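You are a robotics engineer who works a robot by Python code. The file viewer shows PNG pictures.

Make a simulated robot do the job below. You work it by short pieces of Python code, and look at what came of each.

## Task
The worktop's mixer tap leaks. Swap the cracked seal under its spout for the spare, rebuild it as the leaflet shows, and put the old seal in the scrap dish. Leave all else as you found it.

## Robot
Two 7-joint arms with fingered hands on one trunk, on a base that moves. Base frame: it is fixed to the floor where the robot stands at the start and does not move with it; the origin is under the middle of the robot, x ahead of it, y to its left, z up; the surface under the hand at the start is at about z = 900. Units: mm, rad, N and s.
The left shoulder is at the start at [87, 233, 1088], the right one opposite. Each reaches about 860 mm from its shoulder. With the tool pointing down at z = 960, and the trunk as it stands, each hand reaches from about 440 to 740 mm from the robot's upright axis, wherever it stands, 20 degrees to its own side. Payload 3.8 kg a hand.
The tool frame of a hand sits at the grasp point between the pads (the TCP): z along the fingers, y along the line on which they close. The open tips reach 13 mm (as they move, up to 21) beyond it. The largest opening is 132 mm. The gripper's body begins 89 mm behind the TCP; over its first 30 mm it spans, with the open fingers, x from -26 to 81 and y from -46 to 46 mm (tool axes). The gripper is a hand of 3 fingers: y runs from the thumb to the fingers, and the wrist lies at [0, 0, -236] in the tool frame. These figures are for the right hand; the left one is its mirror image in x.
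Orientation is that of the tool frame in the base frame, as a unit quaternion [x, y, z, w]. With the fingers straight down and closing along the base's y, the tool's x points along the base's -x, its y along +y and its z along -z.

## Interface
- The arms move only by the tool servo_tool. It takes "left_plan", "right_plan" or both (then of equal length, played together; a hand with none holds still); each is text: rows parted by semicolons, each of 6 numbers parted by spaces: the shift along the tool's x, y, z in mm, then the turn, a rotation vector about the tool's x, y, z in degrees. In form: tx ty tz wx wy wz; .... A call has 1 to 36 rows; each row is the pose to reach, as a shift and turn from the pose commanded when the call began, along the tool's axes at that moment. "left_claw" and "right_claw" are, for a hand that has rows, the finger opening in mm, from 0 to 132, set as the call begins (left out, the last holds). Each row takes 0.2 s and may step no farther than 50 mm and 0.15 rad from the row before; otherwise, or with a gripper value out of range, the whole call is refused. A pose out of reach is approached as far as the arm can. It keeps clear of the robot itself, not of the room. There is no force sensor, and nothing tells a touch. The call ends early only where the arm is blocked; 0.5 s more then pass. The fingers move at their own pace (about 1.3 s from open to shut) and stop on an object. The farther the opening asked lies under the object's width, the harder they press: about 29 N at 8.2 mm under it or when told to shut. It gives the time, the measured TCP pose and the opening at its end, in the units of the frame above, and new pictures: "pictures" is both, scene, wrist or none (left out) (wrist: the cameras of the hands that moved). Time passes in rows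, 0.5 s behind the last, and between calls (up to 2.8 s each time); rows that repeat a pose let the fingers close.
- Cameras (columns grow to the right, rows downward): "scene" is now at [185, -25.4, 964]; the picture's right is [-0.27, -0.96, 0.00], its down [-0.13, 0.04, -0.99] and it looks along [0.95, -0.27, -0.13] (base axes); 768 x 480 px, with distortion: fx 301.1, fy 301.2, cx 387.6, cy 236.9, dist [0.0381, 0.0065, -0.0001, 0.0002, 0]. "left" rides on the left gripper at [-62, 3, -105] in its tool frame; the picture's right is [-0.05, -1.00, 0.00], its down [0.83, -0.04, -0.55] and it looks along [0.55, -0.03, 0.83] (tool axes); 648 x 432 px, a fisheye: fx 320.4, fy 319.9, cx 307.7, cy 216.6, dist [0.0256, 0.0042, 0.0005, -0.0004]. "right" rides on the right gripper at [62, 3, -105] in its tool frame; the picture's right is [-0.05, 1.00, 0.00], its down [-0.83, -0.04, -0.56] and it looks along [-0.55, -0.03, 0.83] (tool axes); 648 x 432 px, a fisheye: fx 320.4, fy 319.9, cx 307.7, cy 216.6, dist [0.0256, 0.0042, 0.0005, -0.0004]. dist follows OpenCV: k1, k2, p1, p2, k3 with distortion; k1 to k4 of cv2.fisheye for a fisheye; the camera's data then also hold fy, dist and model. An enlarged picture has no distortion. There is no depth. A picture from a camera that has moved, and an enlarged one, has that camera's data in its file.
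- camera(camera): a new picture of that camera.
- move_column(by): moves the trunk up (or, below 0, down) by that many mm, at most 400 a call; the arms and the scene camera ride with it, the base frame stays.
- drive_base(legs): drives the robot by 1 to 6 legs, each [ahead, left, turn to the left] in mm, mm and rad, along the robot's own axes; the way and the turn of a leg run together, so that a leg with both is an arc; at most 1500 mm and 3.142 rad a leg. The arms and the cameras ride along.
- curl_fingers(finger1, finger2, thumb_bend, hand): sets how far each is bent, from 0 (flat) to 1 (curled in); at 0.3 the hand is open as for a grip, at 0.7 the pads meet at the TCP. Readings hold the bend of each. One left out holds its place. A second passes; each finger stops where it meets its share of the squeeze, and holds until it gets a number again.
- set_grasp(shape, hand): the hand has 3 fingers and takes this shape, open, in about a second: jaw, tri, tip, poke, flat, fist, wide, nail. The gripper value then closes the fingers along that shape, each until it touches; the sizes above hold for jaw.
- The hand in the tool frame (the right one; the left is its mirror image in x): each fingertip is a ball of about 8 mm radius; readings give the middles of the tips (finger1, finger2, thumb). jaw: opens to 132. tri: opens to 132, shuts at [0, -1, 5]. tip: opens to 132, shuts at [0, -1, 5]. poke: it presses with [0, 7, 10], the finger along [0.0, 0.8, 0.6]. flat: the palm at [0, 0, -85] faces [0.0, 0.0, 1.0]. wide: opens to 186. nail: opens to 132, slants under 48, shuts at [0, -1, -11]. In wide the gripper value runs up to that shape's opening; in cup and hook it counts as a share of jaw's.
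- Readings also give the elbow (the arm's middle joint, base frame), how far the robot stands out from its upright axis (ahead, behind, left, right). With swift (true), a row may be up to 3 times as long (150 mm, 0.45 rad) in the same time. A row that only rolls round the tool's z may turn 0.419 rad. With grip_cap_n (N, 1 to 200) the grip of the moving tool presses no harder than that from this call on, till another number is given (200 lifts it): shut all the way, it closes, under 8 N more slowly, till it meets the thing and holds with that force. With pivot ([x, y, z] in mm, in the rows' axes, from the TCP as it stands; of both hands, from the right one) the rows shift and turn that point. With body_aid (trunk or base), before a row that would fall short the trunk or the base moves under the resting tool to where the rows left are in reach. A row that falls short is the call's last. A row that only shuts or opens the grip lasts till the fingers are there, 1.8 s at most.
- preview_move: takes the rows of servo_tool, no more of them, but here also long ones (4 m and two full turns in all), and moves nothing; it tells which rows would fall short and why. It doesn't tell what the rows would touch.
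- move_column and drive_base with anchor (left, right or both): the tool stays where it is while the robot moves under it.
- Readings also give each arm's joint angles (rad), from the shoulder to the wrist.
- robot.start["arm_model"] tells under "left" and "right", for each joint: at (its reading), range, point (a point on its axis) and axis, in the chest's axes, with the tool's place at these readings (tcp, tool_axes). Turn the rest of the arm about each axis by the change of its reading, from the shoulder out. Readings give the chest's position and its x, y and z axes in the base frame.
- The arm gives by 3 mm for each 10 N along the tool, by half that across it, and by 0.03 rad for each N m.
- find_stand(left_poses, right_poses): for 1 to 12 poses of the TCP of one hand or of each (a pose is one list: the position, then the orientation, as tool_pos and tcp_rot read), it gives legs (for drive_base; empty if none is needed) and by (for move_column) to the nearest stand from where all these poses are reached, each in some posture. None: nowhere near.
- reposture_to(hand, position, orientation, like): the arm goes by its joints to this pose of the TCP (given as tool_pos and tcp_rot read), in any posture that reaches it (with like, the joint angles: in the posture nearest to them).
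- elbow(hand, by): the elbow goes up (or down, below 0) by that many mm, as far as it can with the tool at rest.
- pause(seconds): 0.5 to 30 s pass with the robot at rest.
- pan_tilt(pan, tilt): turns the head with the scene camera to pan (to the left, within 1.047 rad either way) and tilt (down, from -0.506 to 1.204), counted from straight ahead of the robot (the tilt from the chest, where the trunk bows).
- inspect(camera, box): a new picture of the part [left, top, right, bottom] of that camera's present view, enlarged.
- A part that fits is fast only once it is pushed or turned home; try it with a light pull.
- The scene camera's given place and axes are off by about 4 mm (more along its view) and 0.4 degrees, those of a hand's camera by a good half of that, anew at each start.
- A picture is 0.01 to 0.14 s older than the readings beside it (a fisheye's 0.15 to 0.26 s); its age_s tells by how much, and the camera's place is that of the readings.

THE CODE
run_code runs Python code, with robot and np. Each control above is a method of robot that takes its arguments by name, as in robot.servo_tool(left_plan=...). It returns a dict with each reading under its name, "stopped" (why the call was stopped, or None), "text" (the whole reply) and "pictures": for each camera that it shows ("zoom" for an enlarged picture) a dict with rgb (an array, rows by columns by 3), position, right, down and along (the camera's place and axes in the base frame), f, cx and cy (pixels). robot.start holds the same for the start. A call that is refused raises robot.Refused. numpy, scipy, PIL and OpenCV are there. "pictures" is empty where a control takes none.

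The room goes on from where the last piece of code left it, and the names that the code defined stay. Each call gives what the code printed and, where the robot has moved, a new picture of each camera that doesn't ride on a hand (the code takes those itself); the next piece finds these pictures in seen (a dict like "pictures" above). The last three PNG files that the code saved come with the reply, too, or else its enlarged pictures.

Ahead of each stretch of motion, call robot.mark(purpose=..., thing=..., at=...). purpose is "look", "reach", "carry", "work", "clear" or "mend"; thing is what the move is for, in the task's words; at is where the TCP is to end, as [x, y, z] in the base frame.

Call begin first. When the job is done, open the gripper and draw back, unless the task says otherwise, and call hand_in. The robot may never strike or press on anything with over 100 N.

Request:
begin()

```text
The code runs in /workdir/runs/start0.
t: 0.0
left_tool_pos: [371.8, -10.2, 1034.8]
left_tcp_rot: [0.0, 1.0, -0.001, 0.0]
left_opening: 131.9
left_shape: jaw
left_bend: [0.3, 0.3, 0.3]
left_fingertips: [[-11.2, 74.3, 4.4], [11.7, 74.1, 5.0], [-0.2, -75.1, 4.0]]
left_joint angles: [2.321, 0.752, -1.127, 1.868, -1.141, 1.744, 0.136]
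left_elbow: [383.3, 280.9, 1209.0]
right_tool_pos: [342.9, -347.1, 1056.0]
right_tcp_rot: [0.0, 1.0, 0.0, 0.0]
right_opening: 132.0
right_shape: jaw
right_bend: [0.3, 0.3, 0.3]
right_fingertips: [[11.4, 74.3, 5.2], [-11.6, 74.6, 4.7], [-0.2, -74.7, 3.9]]
right_joint angles: [0.689, 1.958, 0.368, 2.065, 2.178, -1.862, -0.759]
right_elbow: [131.8, -533.2, 1189.8]
trunk travel left (down, up): [-375.0, 107.0]
robot x, y, heading: [-1.0, 0.4, 0.001]
stands out: [459.0, 280.0, 339.0, 609.0]
chest position: [40.8, 1.5, 1075.0]
chest axes: [[0.8929, 0.0, -0.4503], [0.0, 1.0, 0.0], [0.4503, 0.0, 0.8929]]
head pan, tilt: [-0.274, 0.131]
at 0 s; pictures: scene
```

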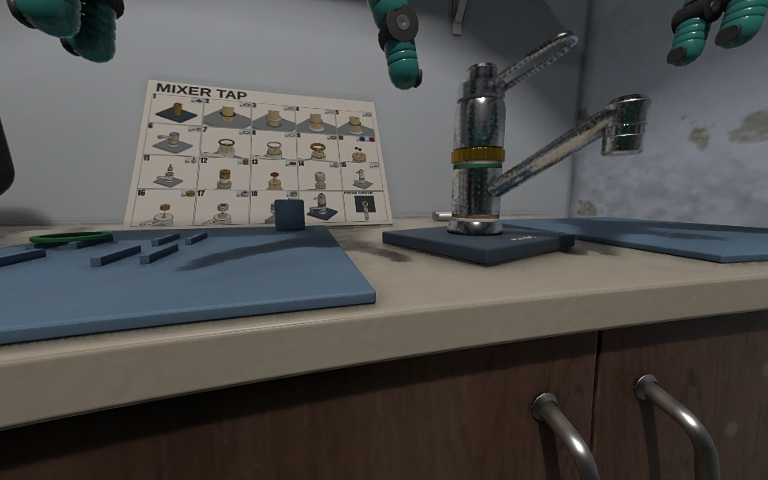

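```python
import numpy as np, cv2
from PIL import Image
print(robot.start.keys())
print(robot.start['arm_model'])
def save(p,n):
    Image.fromarray(p['rgb']).save(n)
r=robot.inspect(camera='scene',box=[115,70,405,235]); save(r['pictures']['zoom'],'z0.png'); print(r['text'])
r=robot.camera(camera='left'); save(r['pictures']['left'],'l.png'); print({k:v for k,v in r['pictures']['left'].items() if k!='rgb'})
r=robot.camera(camera='right'); save(r['pictures']['right'],'r.png')
```

```text
dict_keys(['stopped', 'text', 't', 'left_tool_pos', 'left_tcp_rot', 'left_opening', 'left_shape', 'left_bend', 'left_fingertips', 'left_joint angles', 'left_elbow', 'right_tool_pos', 'right_tcp_rot', 'right_opening', 'right_shape', 'right_bend', 'right_fingertips', 'right_joint angles', 'right_elbow', 'trunk travel left (down, up)', 'robot x, y, heading', 'stands out', 'chest position', 'chest axes', 'head pan, tilt', 'pictures', 'arm_model'])
{'left': {'at': [2.32129, 0.75259, -1.12696, 1.8668, -1.1411, 1.74358, 0.13631], 'range': [[-1.15192, 2.96706], [-0.40143, 2.56563], [-2.56563, 2.56563], [0.03491, 2.51327], [-2.86234, 2.86234], [-2.00713, 2.00713], [-3.00197, 3.00197]], 'point': [[20.0, 173.9, 0.0], [34.9, 232.8, 32.8], [98.5, 255.6, 101.9], [246.9, 280.9, 272.7], [246.8, 186.5, 304.7], [207.2, -11.0, 323.9], [231.9, -11.1, 274.8]], 'axis': [[0.0, -0.9553, -0.2955], [-0.682, -0.2161, 0.6987], [-0.6578, -0.2365, -0.7152], [0.7532, -0.2116, -0.6228], [0.1958, 0.9761, -0.0948], [0.8846, -0.1341, 0.4466], [-0.4505, 0.001, 0.8928]], 'slides': [False, False, False, False, False, False, False], 'tcp': [313.6, -11.2, 112.9], 'tool_axes': [[-0.8928, -0.0018, -0.4505], [-0.0011, 1.0, -0.0016], [0.4505, -0.001, -0.8928]]}, 'right': {'at': [0.69028, 1.95826, 0.36792, 2.0642, 2.17869, -1.86279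, -0.75992], 'range': [[-1.15192, 2.96706], [-0.40143, 2.56563], [-2.56563, 2.56563], [0.03491, 2.51327], [-2.86234, 2.86234], [-2.00713, 2.00713], [-3.00197, 3.00197]], 'point': [[20.0, -173.9, 0.0], [33.0, -241.5, 4.5], [27.6, -331.7, 39.2], [29.6, -533.4, 144.4], [78.7, -487.6, 218.1], [171.7, -347.1, 330.2], [196.4, -347.1, 281.1]], 'axis': [[0.0, -0.9553, 0.2955], [-0.7711, -0.1882, -0.6083], [-0.0556, -0.9318, 0.3588], [-0.8692, 0.222, 0.4419], [0.4591, 0.6943, 0.5542], [0.6473, -0.6887, 0.3266], [0.4506, 0.0001, -0.8927]], 'slides': [False, False, False, False, False, False, False], 'tcp': [278.2, -347.0, 119.3], 'tool_axes': [[-0.8927, -0.0002, -0.4506], [-0.0002, 1.0, 0.0], [0.4506, 0.0001, -0.8927]]}}
2.73 times; it has an f, cx and cy of its own
{'position': array([ 434.2,   -8.2, 1139.7]), 'right': array([ 0.053 , -0.9986,  0.001 ]), 'down': array([-0.8311, -0.0435,  0.5544]), 'along': array([-0.5536, -0.0302, -0.8322]), 'f': 320.4, 'cx': 307.7, 'cy': 216.6, 'fy': 319.9, 'dist': array([ 0.0256,  0.0042,  0.0005, -0.0004]), 'model': 'fisheye', 'age_s': 0.188}
at 0 s; pictures: z0.png, l.png, r.png
```

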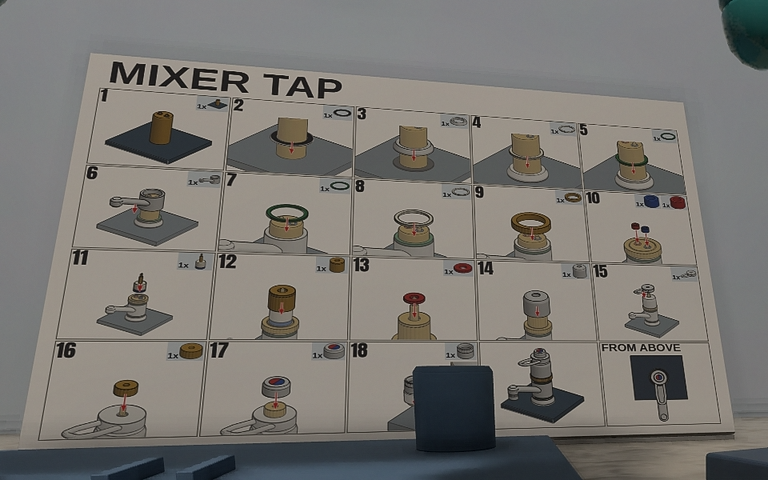

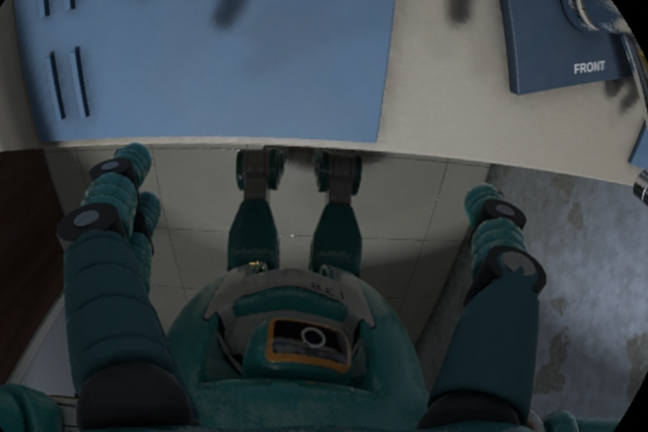

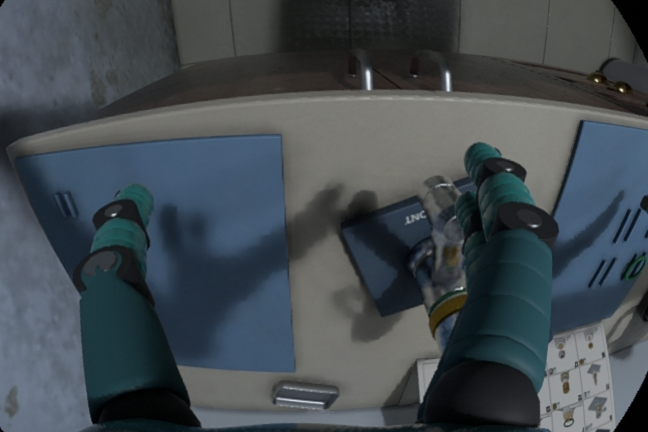

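```python
def zoom(cam,box,n):
    r=robot.inspect(camera=cam,box=box); p=r['pictures']['zoom']; save(p,n); return p
zoom('scene',[140,90,270,171],'z1.png')
zoom('scene',[255,95,385,176],'z2.png')
zoom('scene',[128,148,258,229],'z3.png')
```

```text
at 0 s; pictures: z1.png, z2.png, z3.png
```

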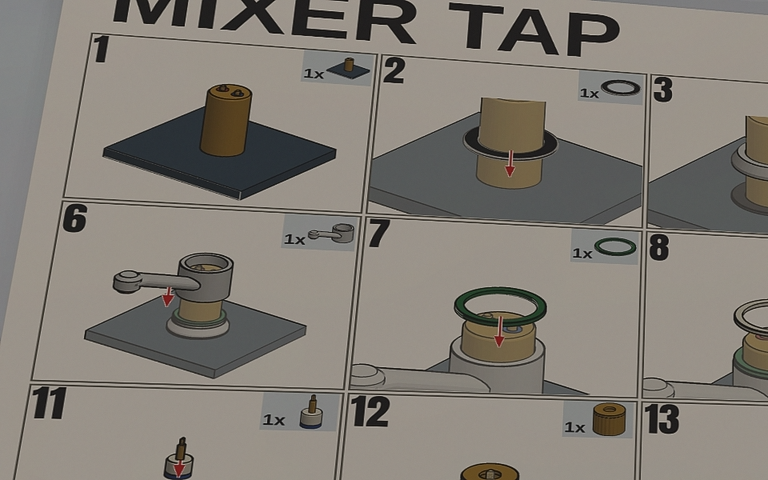

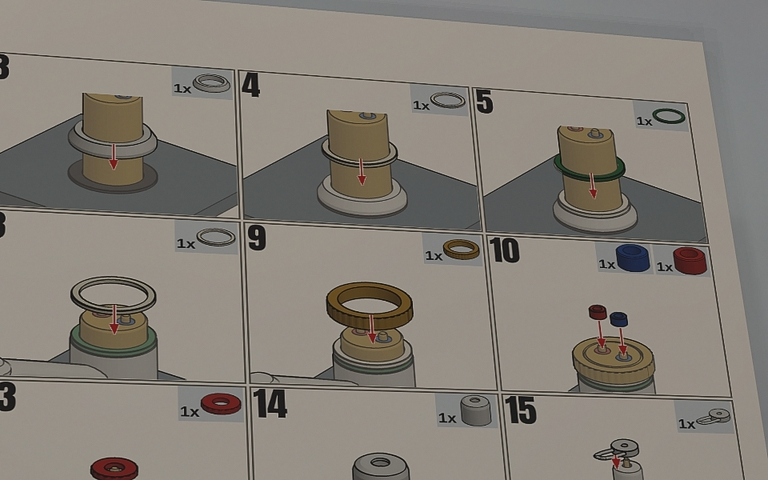

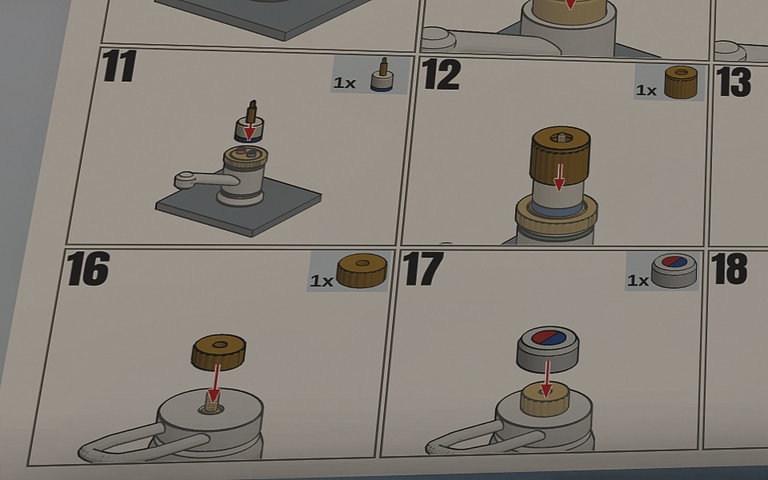

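```python
zoom('scene',[262,148,392,229],'z1.png')
zoom('scene',[380,20,680,280],'z2.png')
zoom('scene',[0,180,240,330],'z3.png')
```

```text
at 0 s; pictures: z1.png, z2.png, z3.png
```

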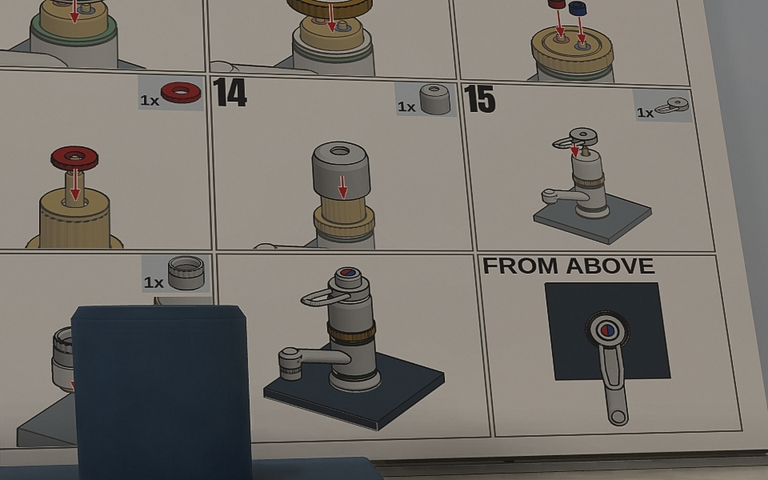

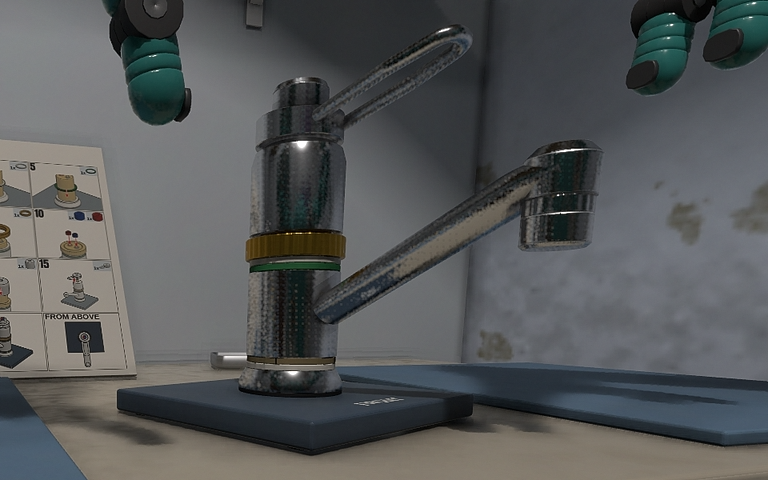

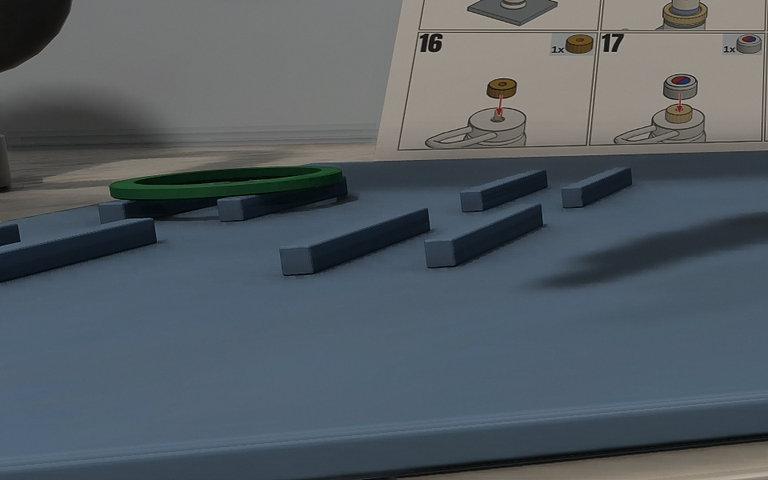

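```python
zoom('scene',[420,55,548,135],'z1.png')
zoom('scene',[415,120,543,200],'z2.png')
zoom('scene',[415,175,543,255],'z3.png')
```

```text
at 0 s; pictures: z1.png, z2.png, z3.png
```

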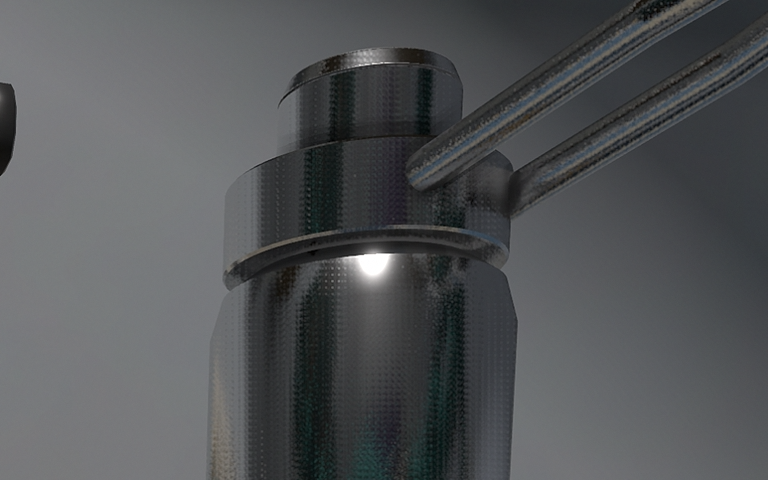

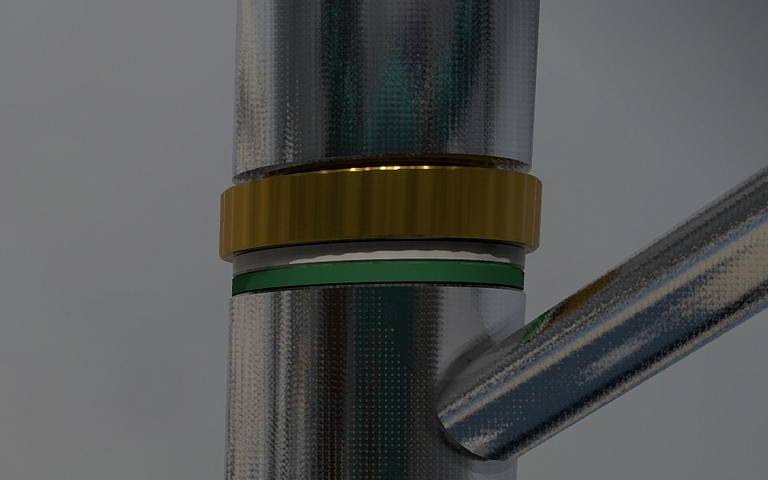

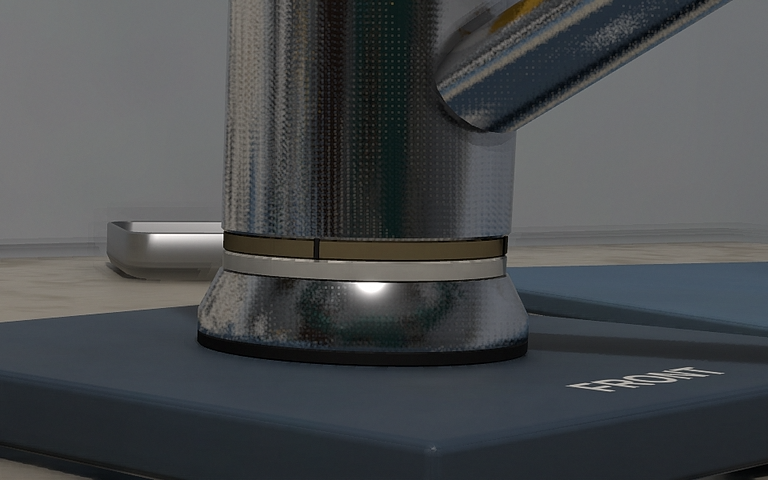

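```python
from scipy.spatial.transform import Rotation as Rot
from scipy.optimize import least_squares
np.set_printoptions(precision=2,suppress=True,linewidth=160)
def ray(p,u,v):
    fx=p['f']; fy=p.get('fy',fx)
    K=np.array([[fx,0,p['cx']],[0,fy,p['cy']],[0,0,1.]])
    pt=np.array([[[u,v]]],float)
    d=p.get('dist',None)
    if d is None: x,y=(u-p['cx'])/fx,(v-p['cy'])/fy
    elif p.get('model','')=='fisheye': x,y=cv2.fisheye.undistortPoints(pt,K,np.array(d,float).reshape(4,1))[0,0]
    else: x,y=cv2.undistortPoints(pt,K,np.array(d,float))[0,0]
    w=np.array(p['right'])*x+np.array(p['down'])*y+np.array(p['along'])
    return np.array(p['position'],float),w/np.linalg.norm(w)
def proj(p,P):
    P=np.atleast_2d(np.array(P,float))-np.array(p['position'])
    X=np.stack([P@np.array(p['right']),P@np.array(p['down']),P@np.array(p['along'])],1)
    fx=p['f']; fy=p.get('fy',fx)
    K=np.array([[fx,0,p['cx']],[0,fy,p['cy']],[0,0,1.]])
    d=p.get('dist',None)
    if d is None: return np.stack([X[:,0]/X[:,2]*fx+p['cx'],X[:,1]/X[:,2]*fy+p['cy']],1)
    if p.get('model','')=='fisheye':
        r=np.hypot(X[:,0],X[:,1]); th=np.arctan2(r,X[:,2]); td=th*(1+d[0]*th**2+d[1]*th**4+d[2]*th**6+d[3]*th**8)
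        s=td/np.maximum(r,1e-9)
        return np.stack([X[:,0]*s*fx+p['cx'],X[:,1]*s*fy+p['cy']],1)
    return cv2.projectPoints(X,np.zeros(3),np.zeros(3),K,np.array(d,float))[0][:,0]
def onz(p,u,v,z):
    o,d=ray(p,u,v); return o+d*(z-o[2])/d[2]
def tri(*obs):
    A=np.zeros((3,3));b=np.zeros(3);L=[]
    for p,u,v in obs:
        o,d=ray(p,u,v);M=np.eye(3)-np.outer(d,d);A+=M;b+=M@o;L.append((o,M))
    X=np.linalg.solve(A,b); return X,[round(float(np.linalg.norm(M@(X-o))),2) for o,M in L]
def info(p): return {k:v for k,v in p.items() if k!='rgb'}
S0=robot.camera(camera='scene')['pictures']['scene']; print(info(S0))
R0=robot.camera(camera='right')['pictures']['right']; print(info(R0))
L0=robot.camera(camera='left')['pictures']['left']
zR0=zoom('right',[320,150,560,370],'z1.png'); print(info(zR0))
zL0=zoom('left',[440,0,648,140],'z2.png')
zR1=zoom('right',[480,100,648,330],'z3.png')
```

```text
{'position': array([185. , -25.4, 964. ]), 'right': array([-0.27, -0.96,  0.  ]), 'down': array([-0.13,  0.04, -0.99]), 'along': array([ 0.95, -0.27, -0.13]), 'f': 301.1, 'cx': 387.6, 'cy': 236.9, 'fy': 301.2, 'dist': array([ 0.04,  0.01, -0.  ,  0.  ,  0.  ]), 'model': 'radial', 'age_s': 0.041}
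{'position': array([ 280.4, -343.4, 1159.6]), 'right': array([ 0.05,  1.  , -0.  ]), 'down': array([ 0.83, -0.04,  0.56]), 'along': array([ 0.55, -0.03, -0.83]), 'f': 320.4, 'cx': 307.7, 'cy': 216.6, 'fy': 319.9, 'dist': array([ 0.03,  0.  ,  0.  , -0.  ]), 'model': 'fisheye', 'age_s': 0.189}
{'position': array([ 280.4, -343.4, 1159.6]), 'right': array([ 0.05,  1.  , -0.  ]), 'down': array([ 0.83, -0.04,  0.56]), 'along': array([ 0.55, -0.03, -0.83]), 'f': 623.6, 'cx': -24.1, 'cy': 201.3, 'age_s': 0.189}
at 0 s; pictures: z1.png, z2.png, z3.png
```

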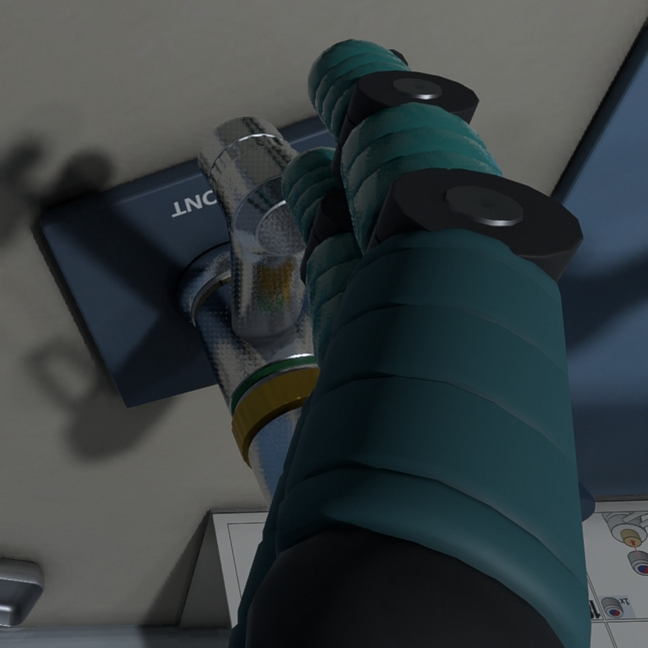

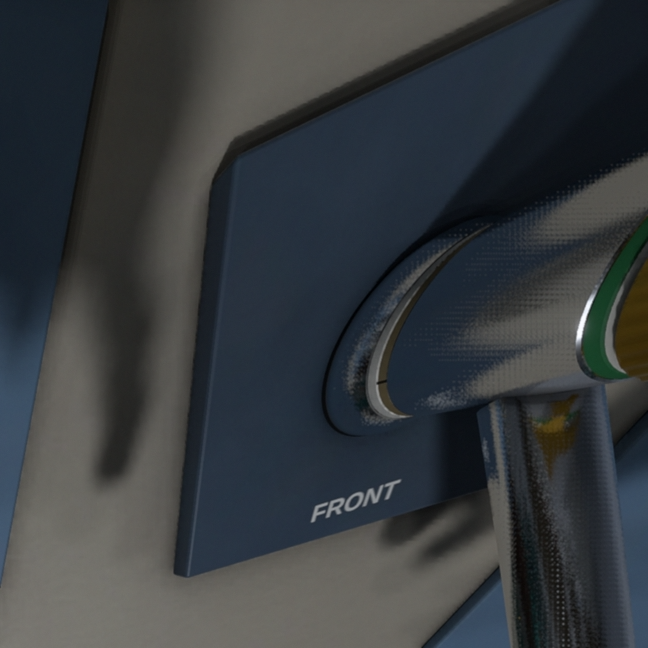

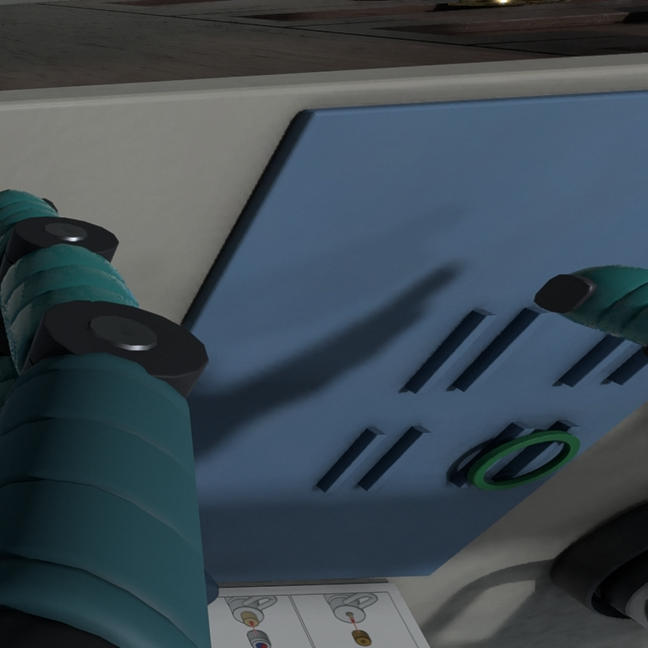

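```python
np.set_printoptions(precision=4,suppress=True,linewidth=160)
print(info(S0)); print(info(R0)); print(info(L0))
zS1=zoom('scene',[370,170,590,290],'z1.png'); print(info(zS1))
zS2=zoom('scene',[400,10,680,270],'z2.png'); print(info(zS2))
zR2=zoom('right',[0,100,330,420],'z3.png')
```

```text
{'position': array([185. , -25.4, 964. ]), 'right': array([-0.2713, -0.9625,  0.    ]), 'down': array([-0.126 ,  0.0355, -0.9914]), 'along': array([ 0.9542, -0.2689, -0.1309]), 'f': 301.1, 'cx': 387.6, 'cy': 236.9, 'fy': 301.2, 'dist': array([ 0.0381,  0.0065, -0.0001,  0.0002,  0.    ]), 'model': 'radial', 'age_s': 0.041}
{'position': array([ 280.4, -343.4, 1159.6]), 'right': array([ 0.0524,  0.9987, -0.0008]), 'down': array([ 0.8308, -0.0431,  0.555 ]), 'along': array([ 0.5542, -0.0297, -0.8319]), 'f': 320.4, 'cx': 307.7, 'cy': 216.6, 'fy': 319.9, 'dist': array([ 0.0256,  0.0042,  0.0005, -0.0004]), 'model': 'fisheye', 'age_s': 0.189}
{'position': array([ 434.2,   -8.2, 1139.7]), 'right': array([ 0.053 , -0.9986,  0.001 ]), 'down': array([-0.8311, -0.0435,  0.5544]), 'along': array([-0.5536, -0.0302, -0.8322]), 'f': 320.4, 'cx': 307.7, 'cy': 216.6, 'fy': 319.9, 'dist': array([ 0.0256,  0.0042,  0.0005, -0.0004]), 'model': 'fisheye', 'age_s': 0.188}
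{'position': array([185. , -25.4, 964. ]), 'right': array([-0.2713, -0.9625,  0.    ]), 'down': array([-0.126 ,  0.0355, -0.9914]), 'along': array([ 0.9542, -0.2689, -0.1309]), 'f': 1068.6, 'cx': 62.4, 'cy': 264.2, 'age_s': 0.041}
{'position': array([185. , -25.4, 964. ]), 'right': array([-0.2713, -0.9625,  0.    ]), 'down': array([-0.126 ,  0.0355, -0.9914]), 'along': array([ 0.9542, -0.2689, -0.1309]), 'f': 567.1, 'cx': 107.6, 'cy': 417.6, 'age_s': 0.041}
at 0 s; pictures: z1.png, z2.png, z3.png
```

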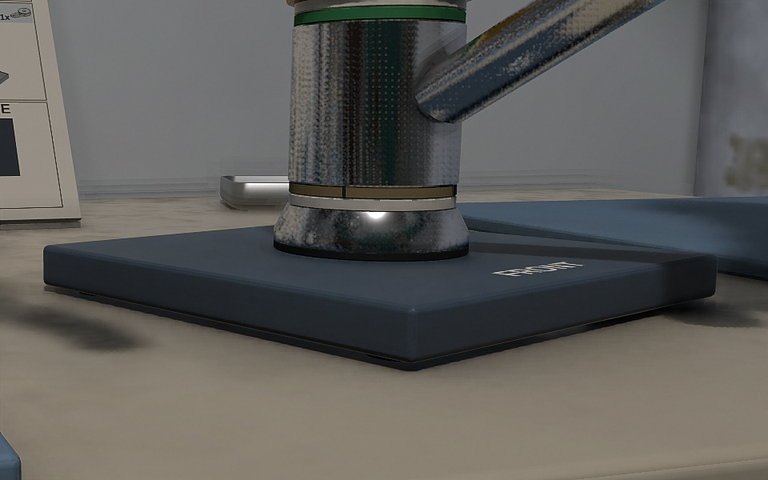

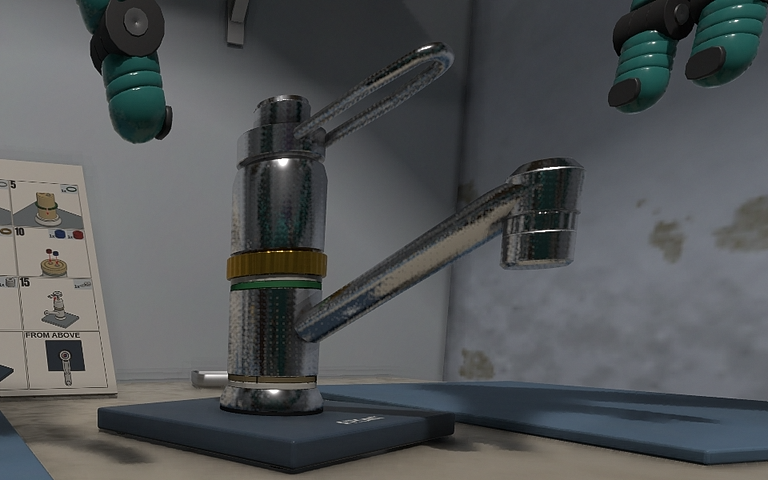

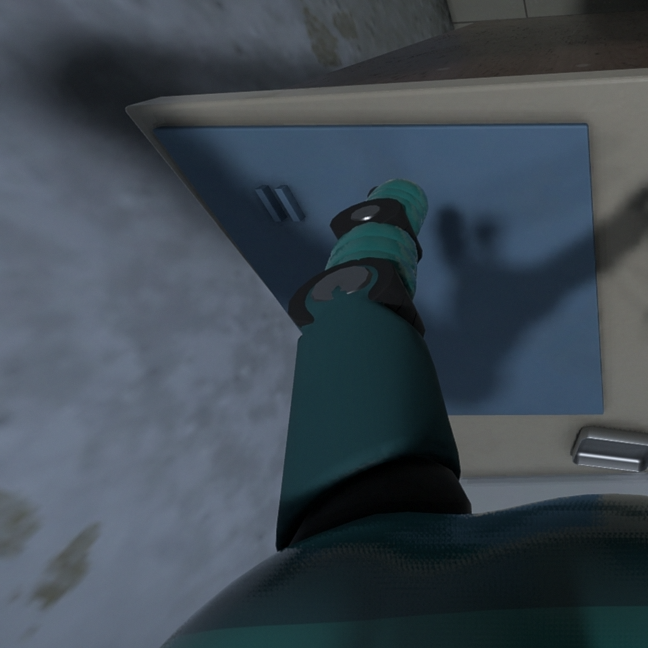

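```python
print('near-left corner',tri((zS1,411,309),(zL0,189,573)))
print('far-left corner',tri((zS1,46,247),(zL0,237,155)))
print('near right',tri((zS1,715,256),(zR0,42,211)))
print('far right',onz(zR0,128,405,914))
print('F of front', tri((zS1,497,277),(zL0,312,521)))
print('T of front', tri((zS1,579,261),(zL0,400,480),(zR0,172,203)))
# left mat near right corner
print('mat corner',tri((S0,373,293),(L0,376,141),(zR1,310,111)))
for n,(u,v) in dict(a=(587,124),b=(603,413),c=(157,128),dish1=(580,428),dish2=(648,440),rail=(262,187),rail2=(302,218)).items(): print(n,onz(zR2,u,v,905))
for n,(u,v) in dict(ring=(524,461),r1a=(483,312),r1b=(410,391),r2a=(535,310),r2b=(457,390),r3a=(374,430),r3b=(322,490),r4a=(420,428),r4b=(363,488),far=(430,576)).items(): print(n,onz(zR1,u,v,910))
print('ring',tri((zR1,524,461),(S0,71,237)))
print('dish',onz(R0,305,395,905), onz(R0,272,400,905), onz(R0,338,400,905))
```

```text
near-left corner (array([ 410.0735, -175.7156,  917.97  ]), [1.81, 1.81])
far-left corner (array([ 546.0722, -120.6475,  920.6055]), [0.53, 0.53])
near right (array([ 451.0384, -319.1343,  920.0346]), [3.92, 3.92])
far right [ 596.7811 -267.9955  914.    ]
F of front (array([ 439.7079, -224.9973,  920.8584]), [0.05, 0.05])
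T of front (array([ 453.2195, -261.2066,  919.1046]), [4.29, 6.36, 5.83])
mat corner (array([350.3685, -65.2507, 906.1468]), [3.09, 2.02, 3.58])
a [ 367.0415 -370.3025  905.    ]
b [ 743.7392 -387.4136  905.    ]
c [ 353.9849 -676.4084  905.    ]
dish1 [ 778.9125 -420.7488  905.    ]
dish2 [ 815.3789 -330.6562  905.    ]
rail [ 404.1063 -629.702   905.    ]
rail2 [ 434.0533 -613.7331  905.    ]
ring [581.4103 200.7577 910.    ]
r1a [458.127   83.4235 910.    ]
r1b [514.3879  82.6776 910.    ]
r2a [458.2596 110.702  910.    ]
r2b [515.0377 110.4271 910.    ]
r3a [546.819   82.2718 910.    ]
r3b [604.5047  83.9058 910.    ]
r4a [546.5167 110.3064 910.    ]
r4b [603.8114 111.0722 910.    ]
far [716.3135 233.3219 910.    ]
ring (array([575.6353, 194.4291, 918.1575]), [4.89, 4.89])
dish [ 835.5082 -377.5541  905.    ] [ 858.6071 -440.7059  905.    ] [ 863.9575 -317.6265  905.    ]
at 0 s; pictures: none, as the robot has not moved
```

```python
def bearing(p,u,v):
    o,d=ray(p,u,v); return np.arctan2(d[1],d[0])
def side(p,ul,ur,v,C):
    # returns lateral offset, diameter
    a,b=bearing(p,ul,v),bearing(p,ur,v); o=np.array(p['position']); D=np.hypot(*(np.array(C)-o[:2]))
    a0=np.arctan2(C[1]-o[1],C[0]-o[0])
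    return round(((a+b)/2-a0)*D,2), round(2*D*np.sin(abs(a-b)/2),2)
def hz(p,u,v,C,R=0):
    # z where ray meets near side of the cylinder radius R about C
    o,d=ray(p,u,v); h=np.hypot(d[0],d[1]); e=d[:2]/h; w=np.array(C)-o[:2]; t=w@e; m2=w@w-t*t
    t=t-np.sqrt(max(R*R-m2,0)); return round(o[2]+t*d[2]/h,2)
C=np.array([505.,-223.])
print(side(zS1,288,458,180,C),side(zS1,293,466,25,C),side(zS1,274,469,245,C))
print(side(zS2,227,327,265,C),side(zS2,232,327,190,C),side(zS2,238,326,145,C),side(zS2,255,310,112,C))
for n,u,v,R in [('gasket bot',372,261,31),('base ring top',372,211,27),('washer top',372,199,27),('seal top',372,187,27),('spout top',380,19,27),('green top',380,7,27)]: print(n,hz(zS1,u,v,C,R))
for n,u,v,R in [('nut bot',277,276,30),('nut top',277,251,30),('dome top',280,160,25),('lever bot',280,152,26),('lever top',282,123,26),('cap top',284,95,15)]: print(n,hz(zS2,u,v,C,R))
print('bracket',ray(S0,457,35))
q=[0,1,0,0]
print(robot.find_stand(right_poses=[[505,-223,1170]+q,[505,-223,935]+q,[486,97,920]+q,[575,195,920]+q,[420,-620,920]+q,[600,-450,920]+q,[830,-378,940]+q])['text'])
```

```text
(np.float64(-0.89), np.float64(54.97)) (np.float64(-1.09), np.float64(54.88)) (np.float64(-1.01), np.float64(63.48))
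(np.float64(-1.07), np.float64(59.41)) (np.float64(-0.95), np.float64(55.54)) (np.float64(-1.5), np.float64(50.92)) (np.float64(-1.37), np.float64(31.65))
gasket bot 921.26
base ring top 936.6
washer top 940.37
seal top 944.14
spout top 995.7
green top 999.31
nut bot 1001.85
nut top 1015.76
dome top 1066.53
lever bot 1070.54
lever top 1085.92
cap top 1104.9
bracket (array([185. , -25.4, 964. ]), array([ 0.8013, -0.4185,  0.4275]))
legs: None
by: None
at 0 s; pictures: scene
```

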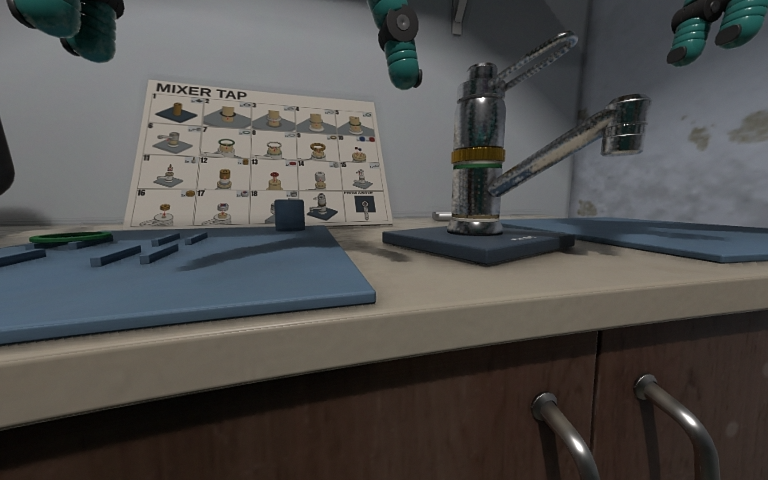

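```python
q=[0,1,0,0]
for nm,P in dict(top=[505,-223,1170],top2=[505,-223,1130],low=[505,-223,935],rail=[486,97,920],rail2=[575,97,920],spare=[575,195,920],small=[420,-620,920],mat=[600,-450,920],dish=[830,-378,940],peg=[690,-20,1020]).items():
    print(nm,'R',robot.find_stand(right_poses=[P+q])['text'].replace('\n',' '),'| L',robot.find_stand(left_poses=[P+q])['text'].replace('\n',' '))
AM=robot.start['arm_model']
def fk_chest(h,qs):
    m=AM[h]; R=np.eye(3); t=np.zeros(3); pts=[]
    for a0,p,ax,qq in zip(m['at'],m['point'],m['axis'],qs):
        p=np.array(p);ax=np.array(ax);ax=ax/np.linalg.norm(ax)
        pts.append(R@p+t)
        Rj=Rot.from_rotvec(ax*(qq-a0)).as_matrix()
        t=t+R@(p-Rj@p); R=R@Rj
    return R@np.array(m['tcp'])+t, R@np.array(m['tool_axes']).T, pts
def chest(r): return np.array(r['chest position']), np.array(r['chest axes']).T
cp,cR=chest(robot.start)
for h in ('left','right'):
    p,R,pts=fk_chest(h,robot.start[h+'_joint angles']); print(cp+cR@p,(cR@R).round(3)); print([ (cp+cR@x).round(0) for x in pts])
```

```text
top R legs: [[75.0, 0.0, 0.0]] by: 0.0 | L legs: [[75.0, -300.0, 0.0]] by: 0.0
top2 R legs: [[75.0, 0.0, 0.0]] by: 0.0 | L legs: [[75.0, -225.0, 0.0]] by: 0.0
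low R legs: [] by: 0.0 | L legs: [[75.0, -150.0, 0.0]] by: 0.0
rail R legs: [[0.0, 0.0, 0.262]] by: 0.0 | L legs: [] by: 0.0
rail2 R legs: [[75.0, 150.0, 0.0]] by: 0.0 | L legs: [[75.0, 0.0, 0.0]] by: 0.0
spare R legs: [[75.0, 225.0, 0.0]] by: 0.0 | L legs: [] by: 0.0
small R legs: [[0.0, -75.0, 0.0]] by: 0.0 | L legs: [[75.0, -450.0, 0.0]] by: 0.0
mat R legs: [[75.0, -75.0, 0.0]] by: 0.0 | L legs: [[75.0, -450.0, 0.0]] by: 0.0
dish R legs: [[75.0, -300.0, 0.0], [0.0, 0.0, 1.047]] by: 0.0 | L legs: [[75.0, -375.0, 0.0], [0.0, 0.0, -1.047]] by: 0.0
peg R legs: [[75.0, 0.0, 0.0], [0.0, 0.0, 0.524]] by: 0.0 | L legs: [[75.0, 0.0, 0.0], [0.0, 0.0, -0.524]] by: 0.0
[ 371.2402   -9.6196 1034.2698] [[-1.  0.  0.]
 [ 0.  1.  0.]
 [-0.  0. -1.]]
[array([  59.,  175., 1066.]), array([  87.,  234., 1089.]), array([ 175.,  257., 1122.]), array([ 384.,  282., 1207.]), array([ 398.,  188., 1236.]), array([ 371.,  -10., 1271.]), array([ 371.,  -10., 1216.])]
[ 342.9641 -345.4763 1055.7877] [[-1.     0.001  0.   ]
 [ 0.001  1.    -0.   ]
 [-0.    -0.    -1.   ]]
[array([  59., -172., 1066.]), array([  72., -240., 1064.]), array([  83., -330., 1098.]), array([ 132., -532., 1191.]), array([ 209., -486., 1234.]), array([ 343., -346., 1292.]), array([ 343., -346., 1237.])]
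at 0 s; pictures: scene
```

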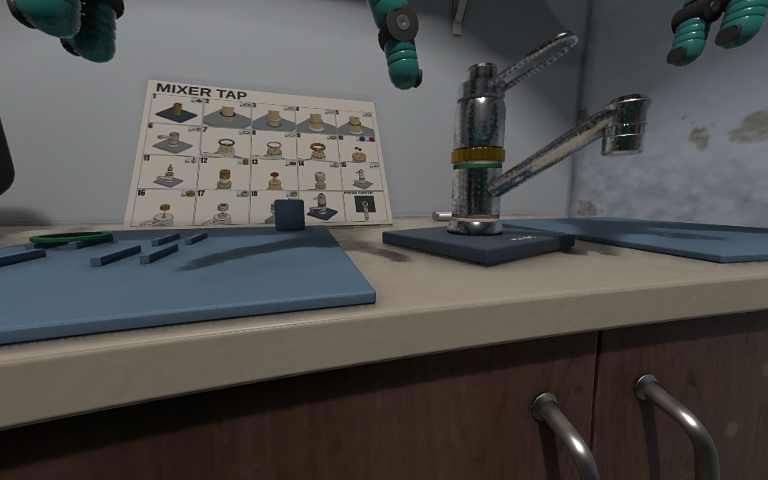

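```python
import pickle
REF={}
def zq(cam,box): return robot.inspect(camera=cam,box=box)['pictures']['zoom']
REF['top']=zq('scene',[420,55,548,135]); REF['mid']=zq('scene',[415,120,543,200]); REF['bot']=zq('scene',[415,175,543,255])
REF['lever']=zq('scene',[480,20,608,100]); REF['head']=zq('scene',[560,85,688,165]); REF['peg']=zq('scene',[230,180,358,260]); REF['spare']=zq('scene',[10,200,138,280]); REF['rails']=zq('scene',[80,210,208,290])
REF.update(S0=S0,R0=R0,L0=L0,zS1=zS1,zS2=zS2,zR0=zR0,zR1=zR1,zR2=zR2,zL0=zL0)
pickle.dump(REF,open('ref.pkl','wb'))
robot.mark(purpose='reach',thing='mixer tap',at=[343,-347,1163])
r=robot.move_column(by=107); print(r['text'])
```

```text
t: 1.9
left_tool_pos: [373.3, -11.7, 1138.9]
left_tcp_rot: [-0.002, 1.0, 0.0, -0.003]
left_opening: 131.9
left_shape: jaw
left_bend: [0.3, 0.3, 0.3]
left_fingertips: [[-11.2, 74.3, 4.4], [11.7, 74.1, 5.0], [-0.2, -75.1, 4.0]]
left_joint angles: [1.901, 0.623, -1.075, 1.672, -1.258, 1.799, -0.047]
left_elbow: [330.8, 276.3, 1297.5]
right_tool_pos: [345.1, -346.3, 1159.8]
right_tcp_rot: [0.0, 1.0, -0.003, -0.002]
right_opening: 132.0
right_shape: jaw
right_bend: [0.3, 0.3, 0.3]
right_fingertips: [[11.4, 74.3, 5.2], [-11.6, 74.6, 4.7], [-0.2, -74.7, 3.9]]
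right_joint angles: [-0.091, 2.346, 0.433, 1.859, 2.332, -1.478, -1.089]
right_elbow: [69.8, -468.0, 1403.1]
trunk travel left (down, up): [-482.0, 0.0]
robot x, y, heading: [-0.9, 0.4, 0.001]
stands out: [462.0, 280.0, 335.0, 545.0]
chest position: [-16.5, -0.5, 1183.3]
chest axes: [[0.9921, 0.0001, -0.1252], [-0.0001, 1.0, 0.0001], [0.1252, 0.0, 0.9921]]
head pan, tilt: [-0.274, 0.131]
at 2 s; pictures: scene, 051_zoom.png, 052_zoom.png, 053_zoom.png
```

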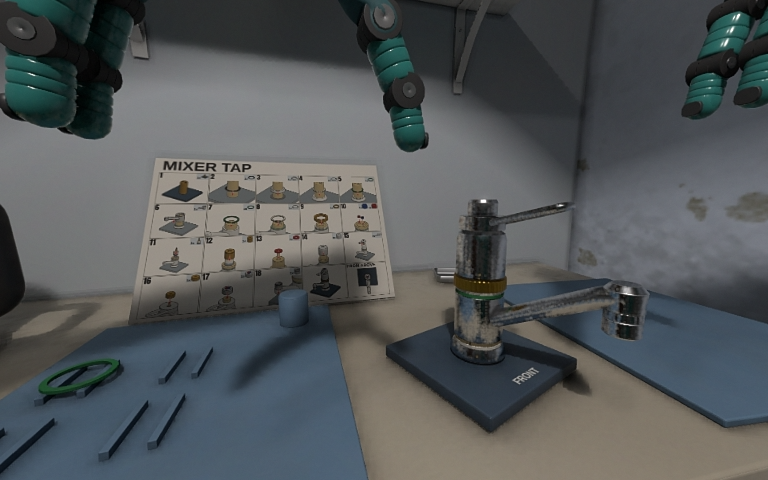

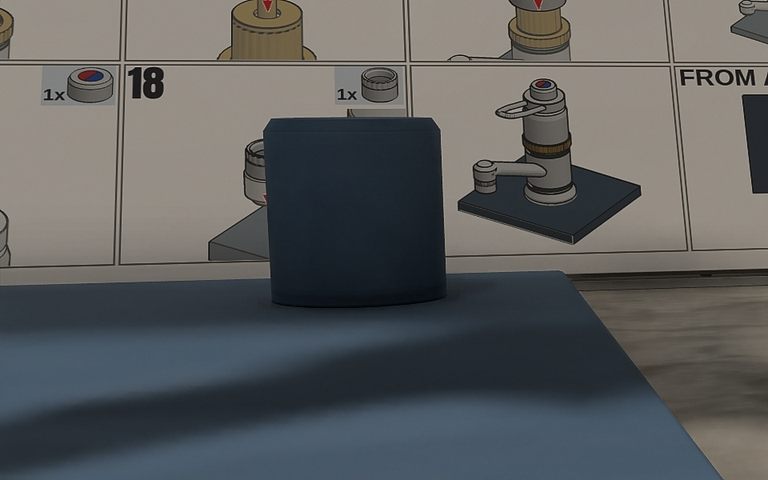

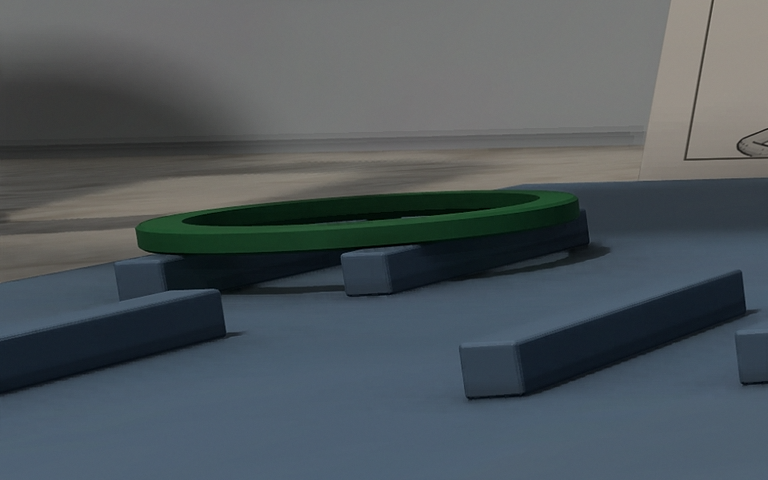

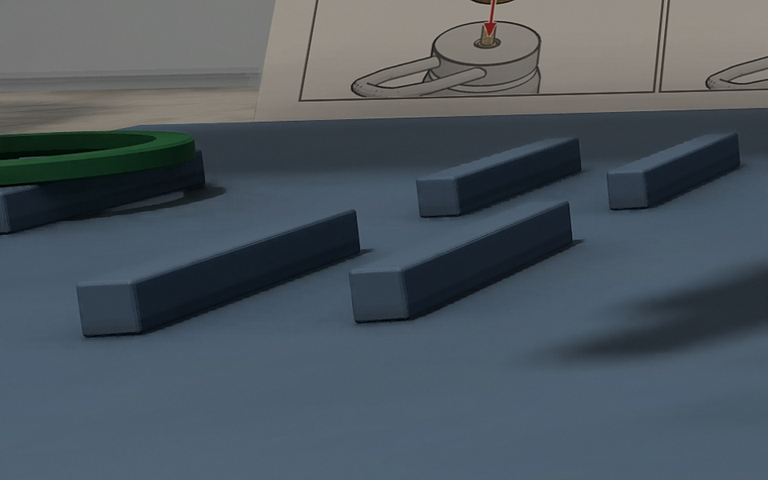

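```python
S1=robot.camera(camera='scene')['pictures']['scene']; print(info(S1))
R1=robot.camera(camera='right')['pictures']['right']; L1=robot.camera(camera='left')['pictures']['left']
zT1=zoom('scene',[440,185,600,285],'z1.png')
zT2=zoom('scene',[375,290,605,440],'z2.png')
save(R1,'r.png')
```

```text
{'position': array([ 199.7,  -25.4, 1103.5]), 'right': array([-0.2711, -0.9625,  0.0003]), 'down': array([-0.1273,  0.0356, -0.9912]), 'along': array([ 0.9541, -0.2688, -0.1322]), 'f': 301.1, 'cx': 387.6, 'cy': 236.9, 'fy': 301.2, 'dist': array([ 0.0381,  0.0065, -0.0001,  0.0002,  0.    ]), 'model': 'radial', 'age_s': 0.055}
at 2 s; pictures: z1.png, z2.png, r.png
```

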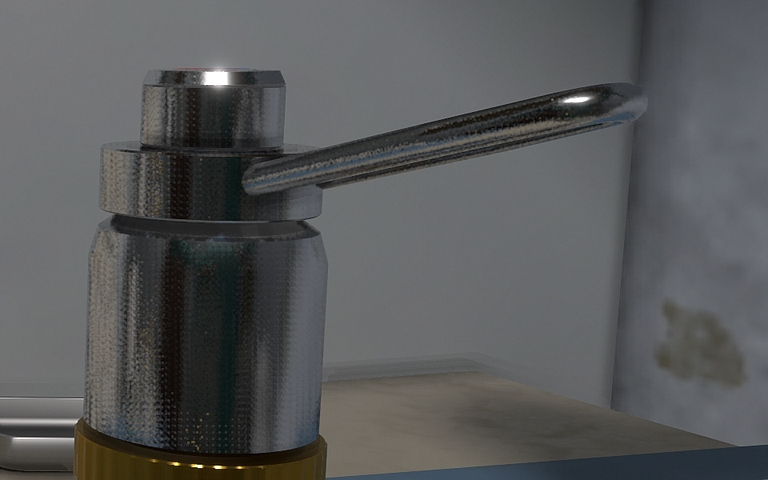

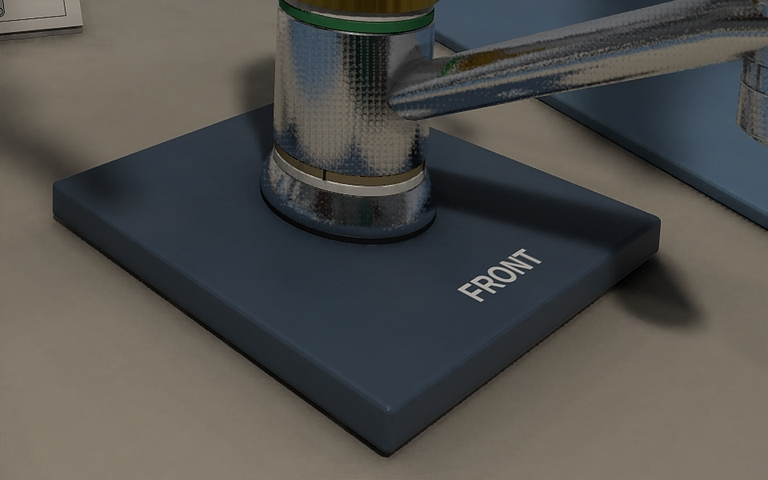

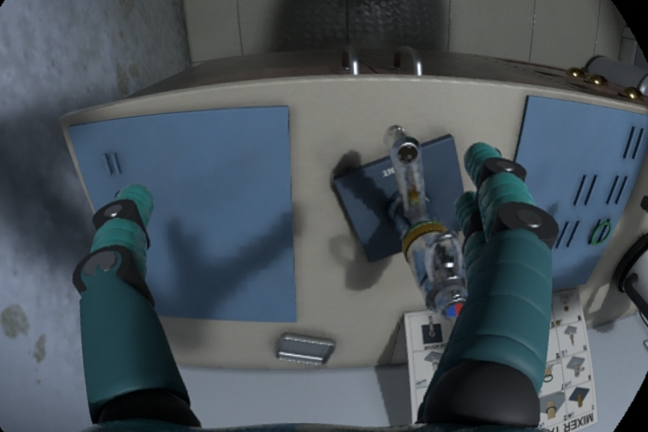

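```python
zM1=zoom('scene',[20,280,340,480],'z1.png')
zR3=zoom('right',[500,80,648,300],'z2.png')
zR4=zoom('right',[260,90,500,380],'z3.png')
```

```text
at 2 s; pictures: z1.png, z2.png, z3.png
```

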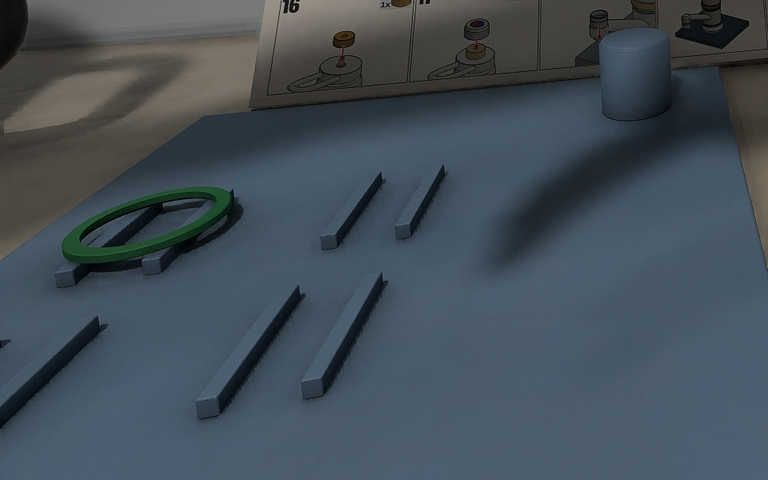

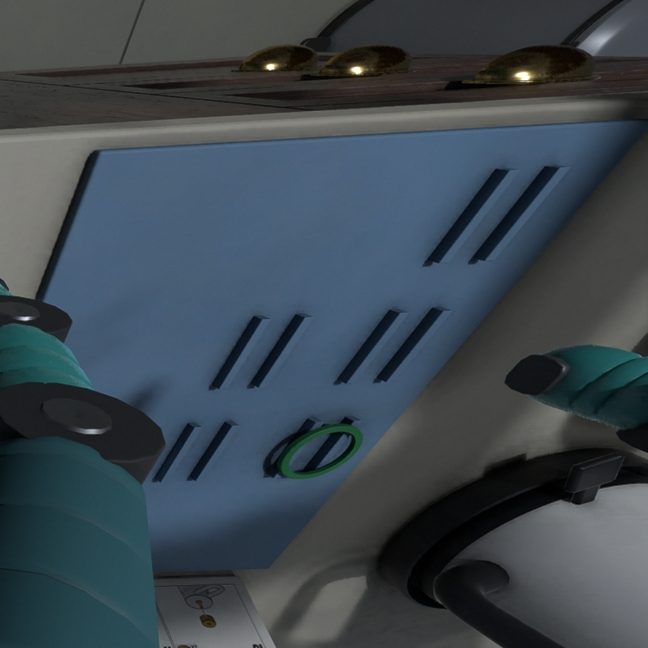

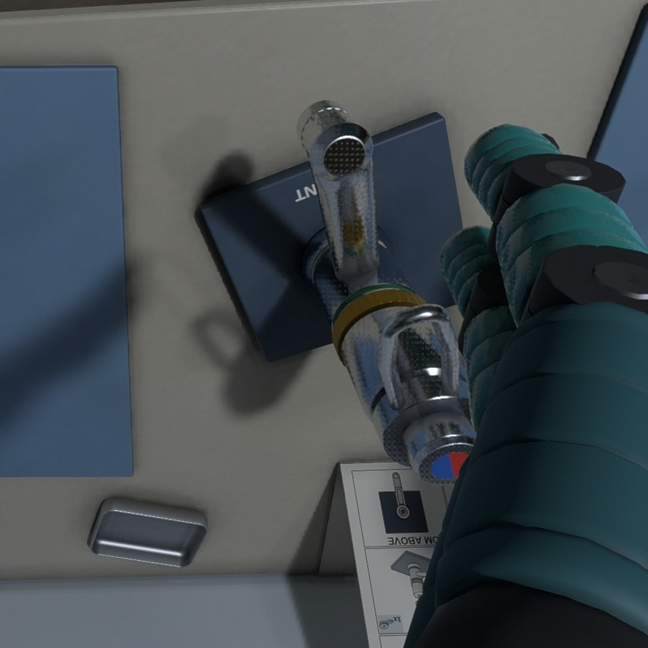

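```python
zL1=zoom('left',[340,0,648,200],'z1.png')
zL2=zoom('left',[0,0,300,200],'z2.png')
zR5=zoom('right',[50,90,310,330],'z3.png')
```

```text
at 2 s; pictures: z1.png, z2.png, z3.png
```

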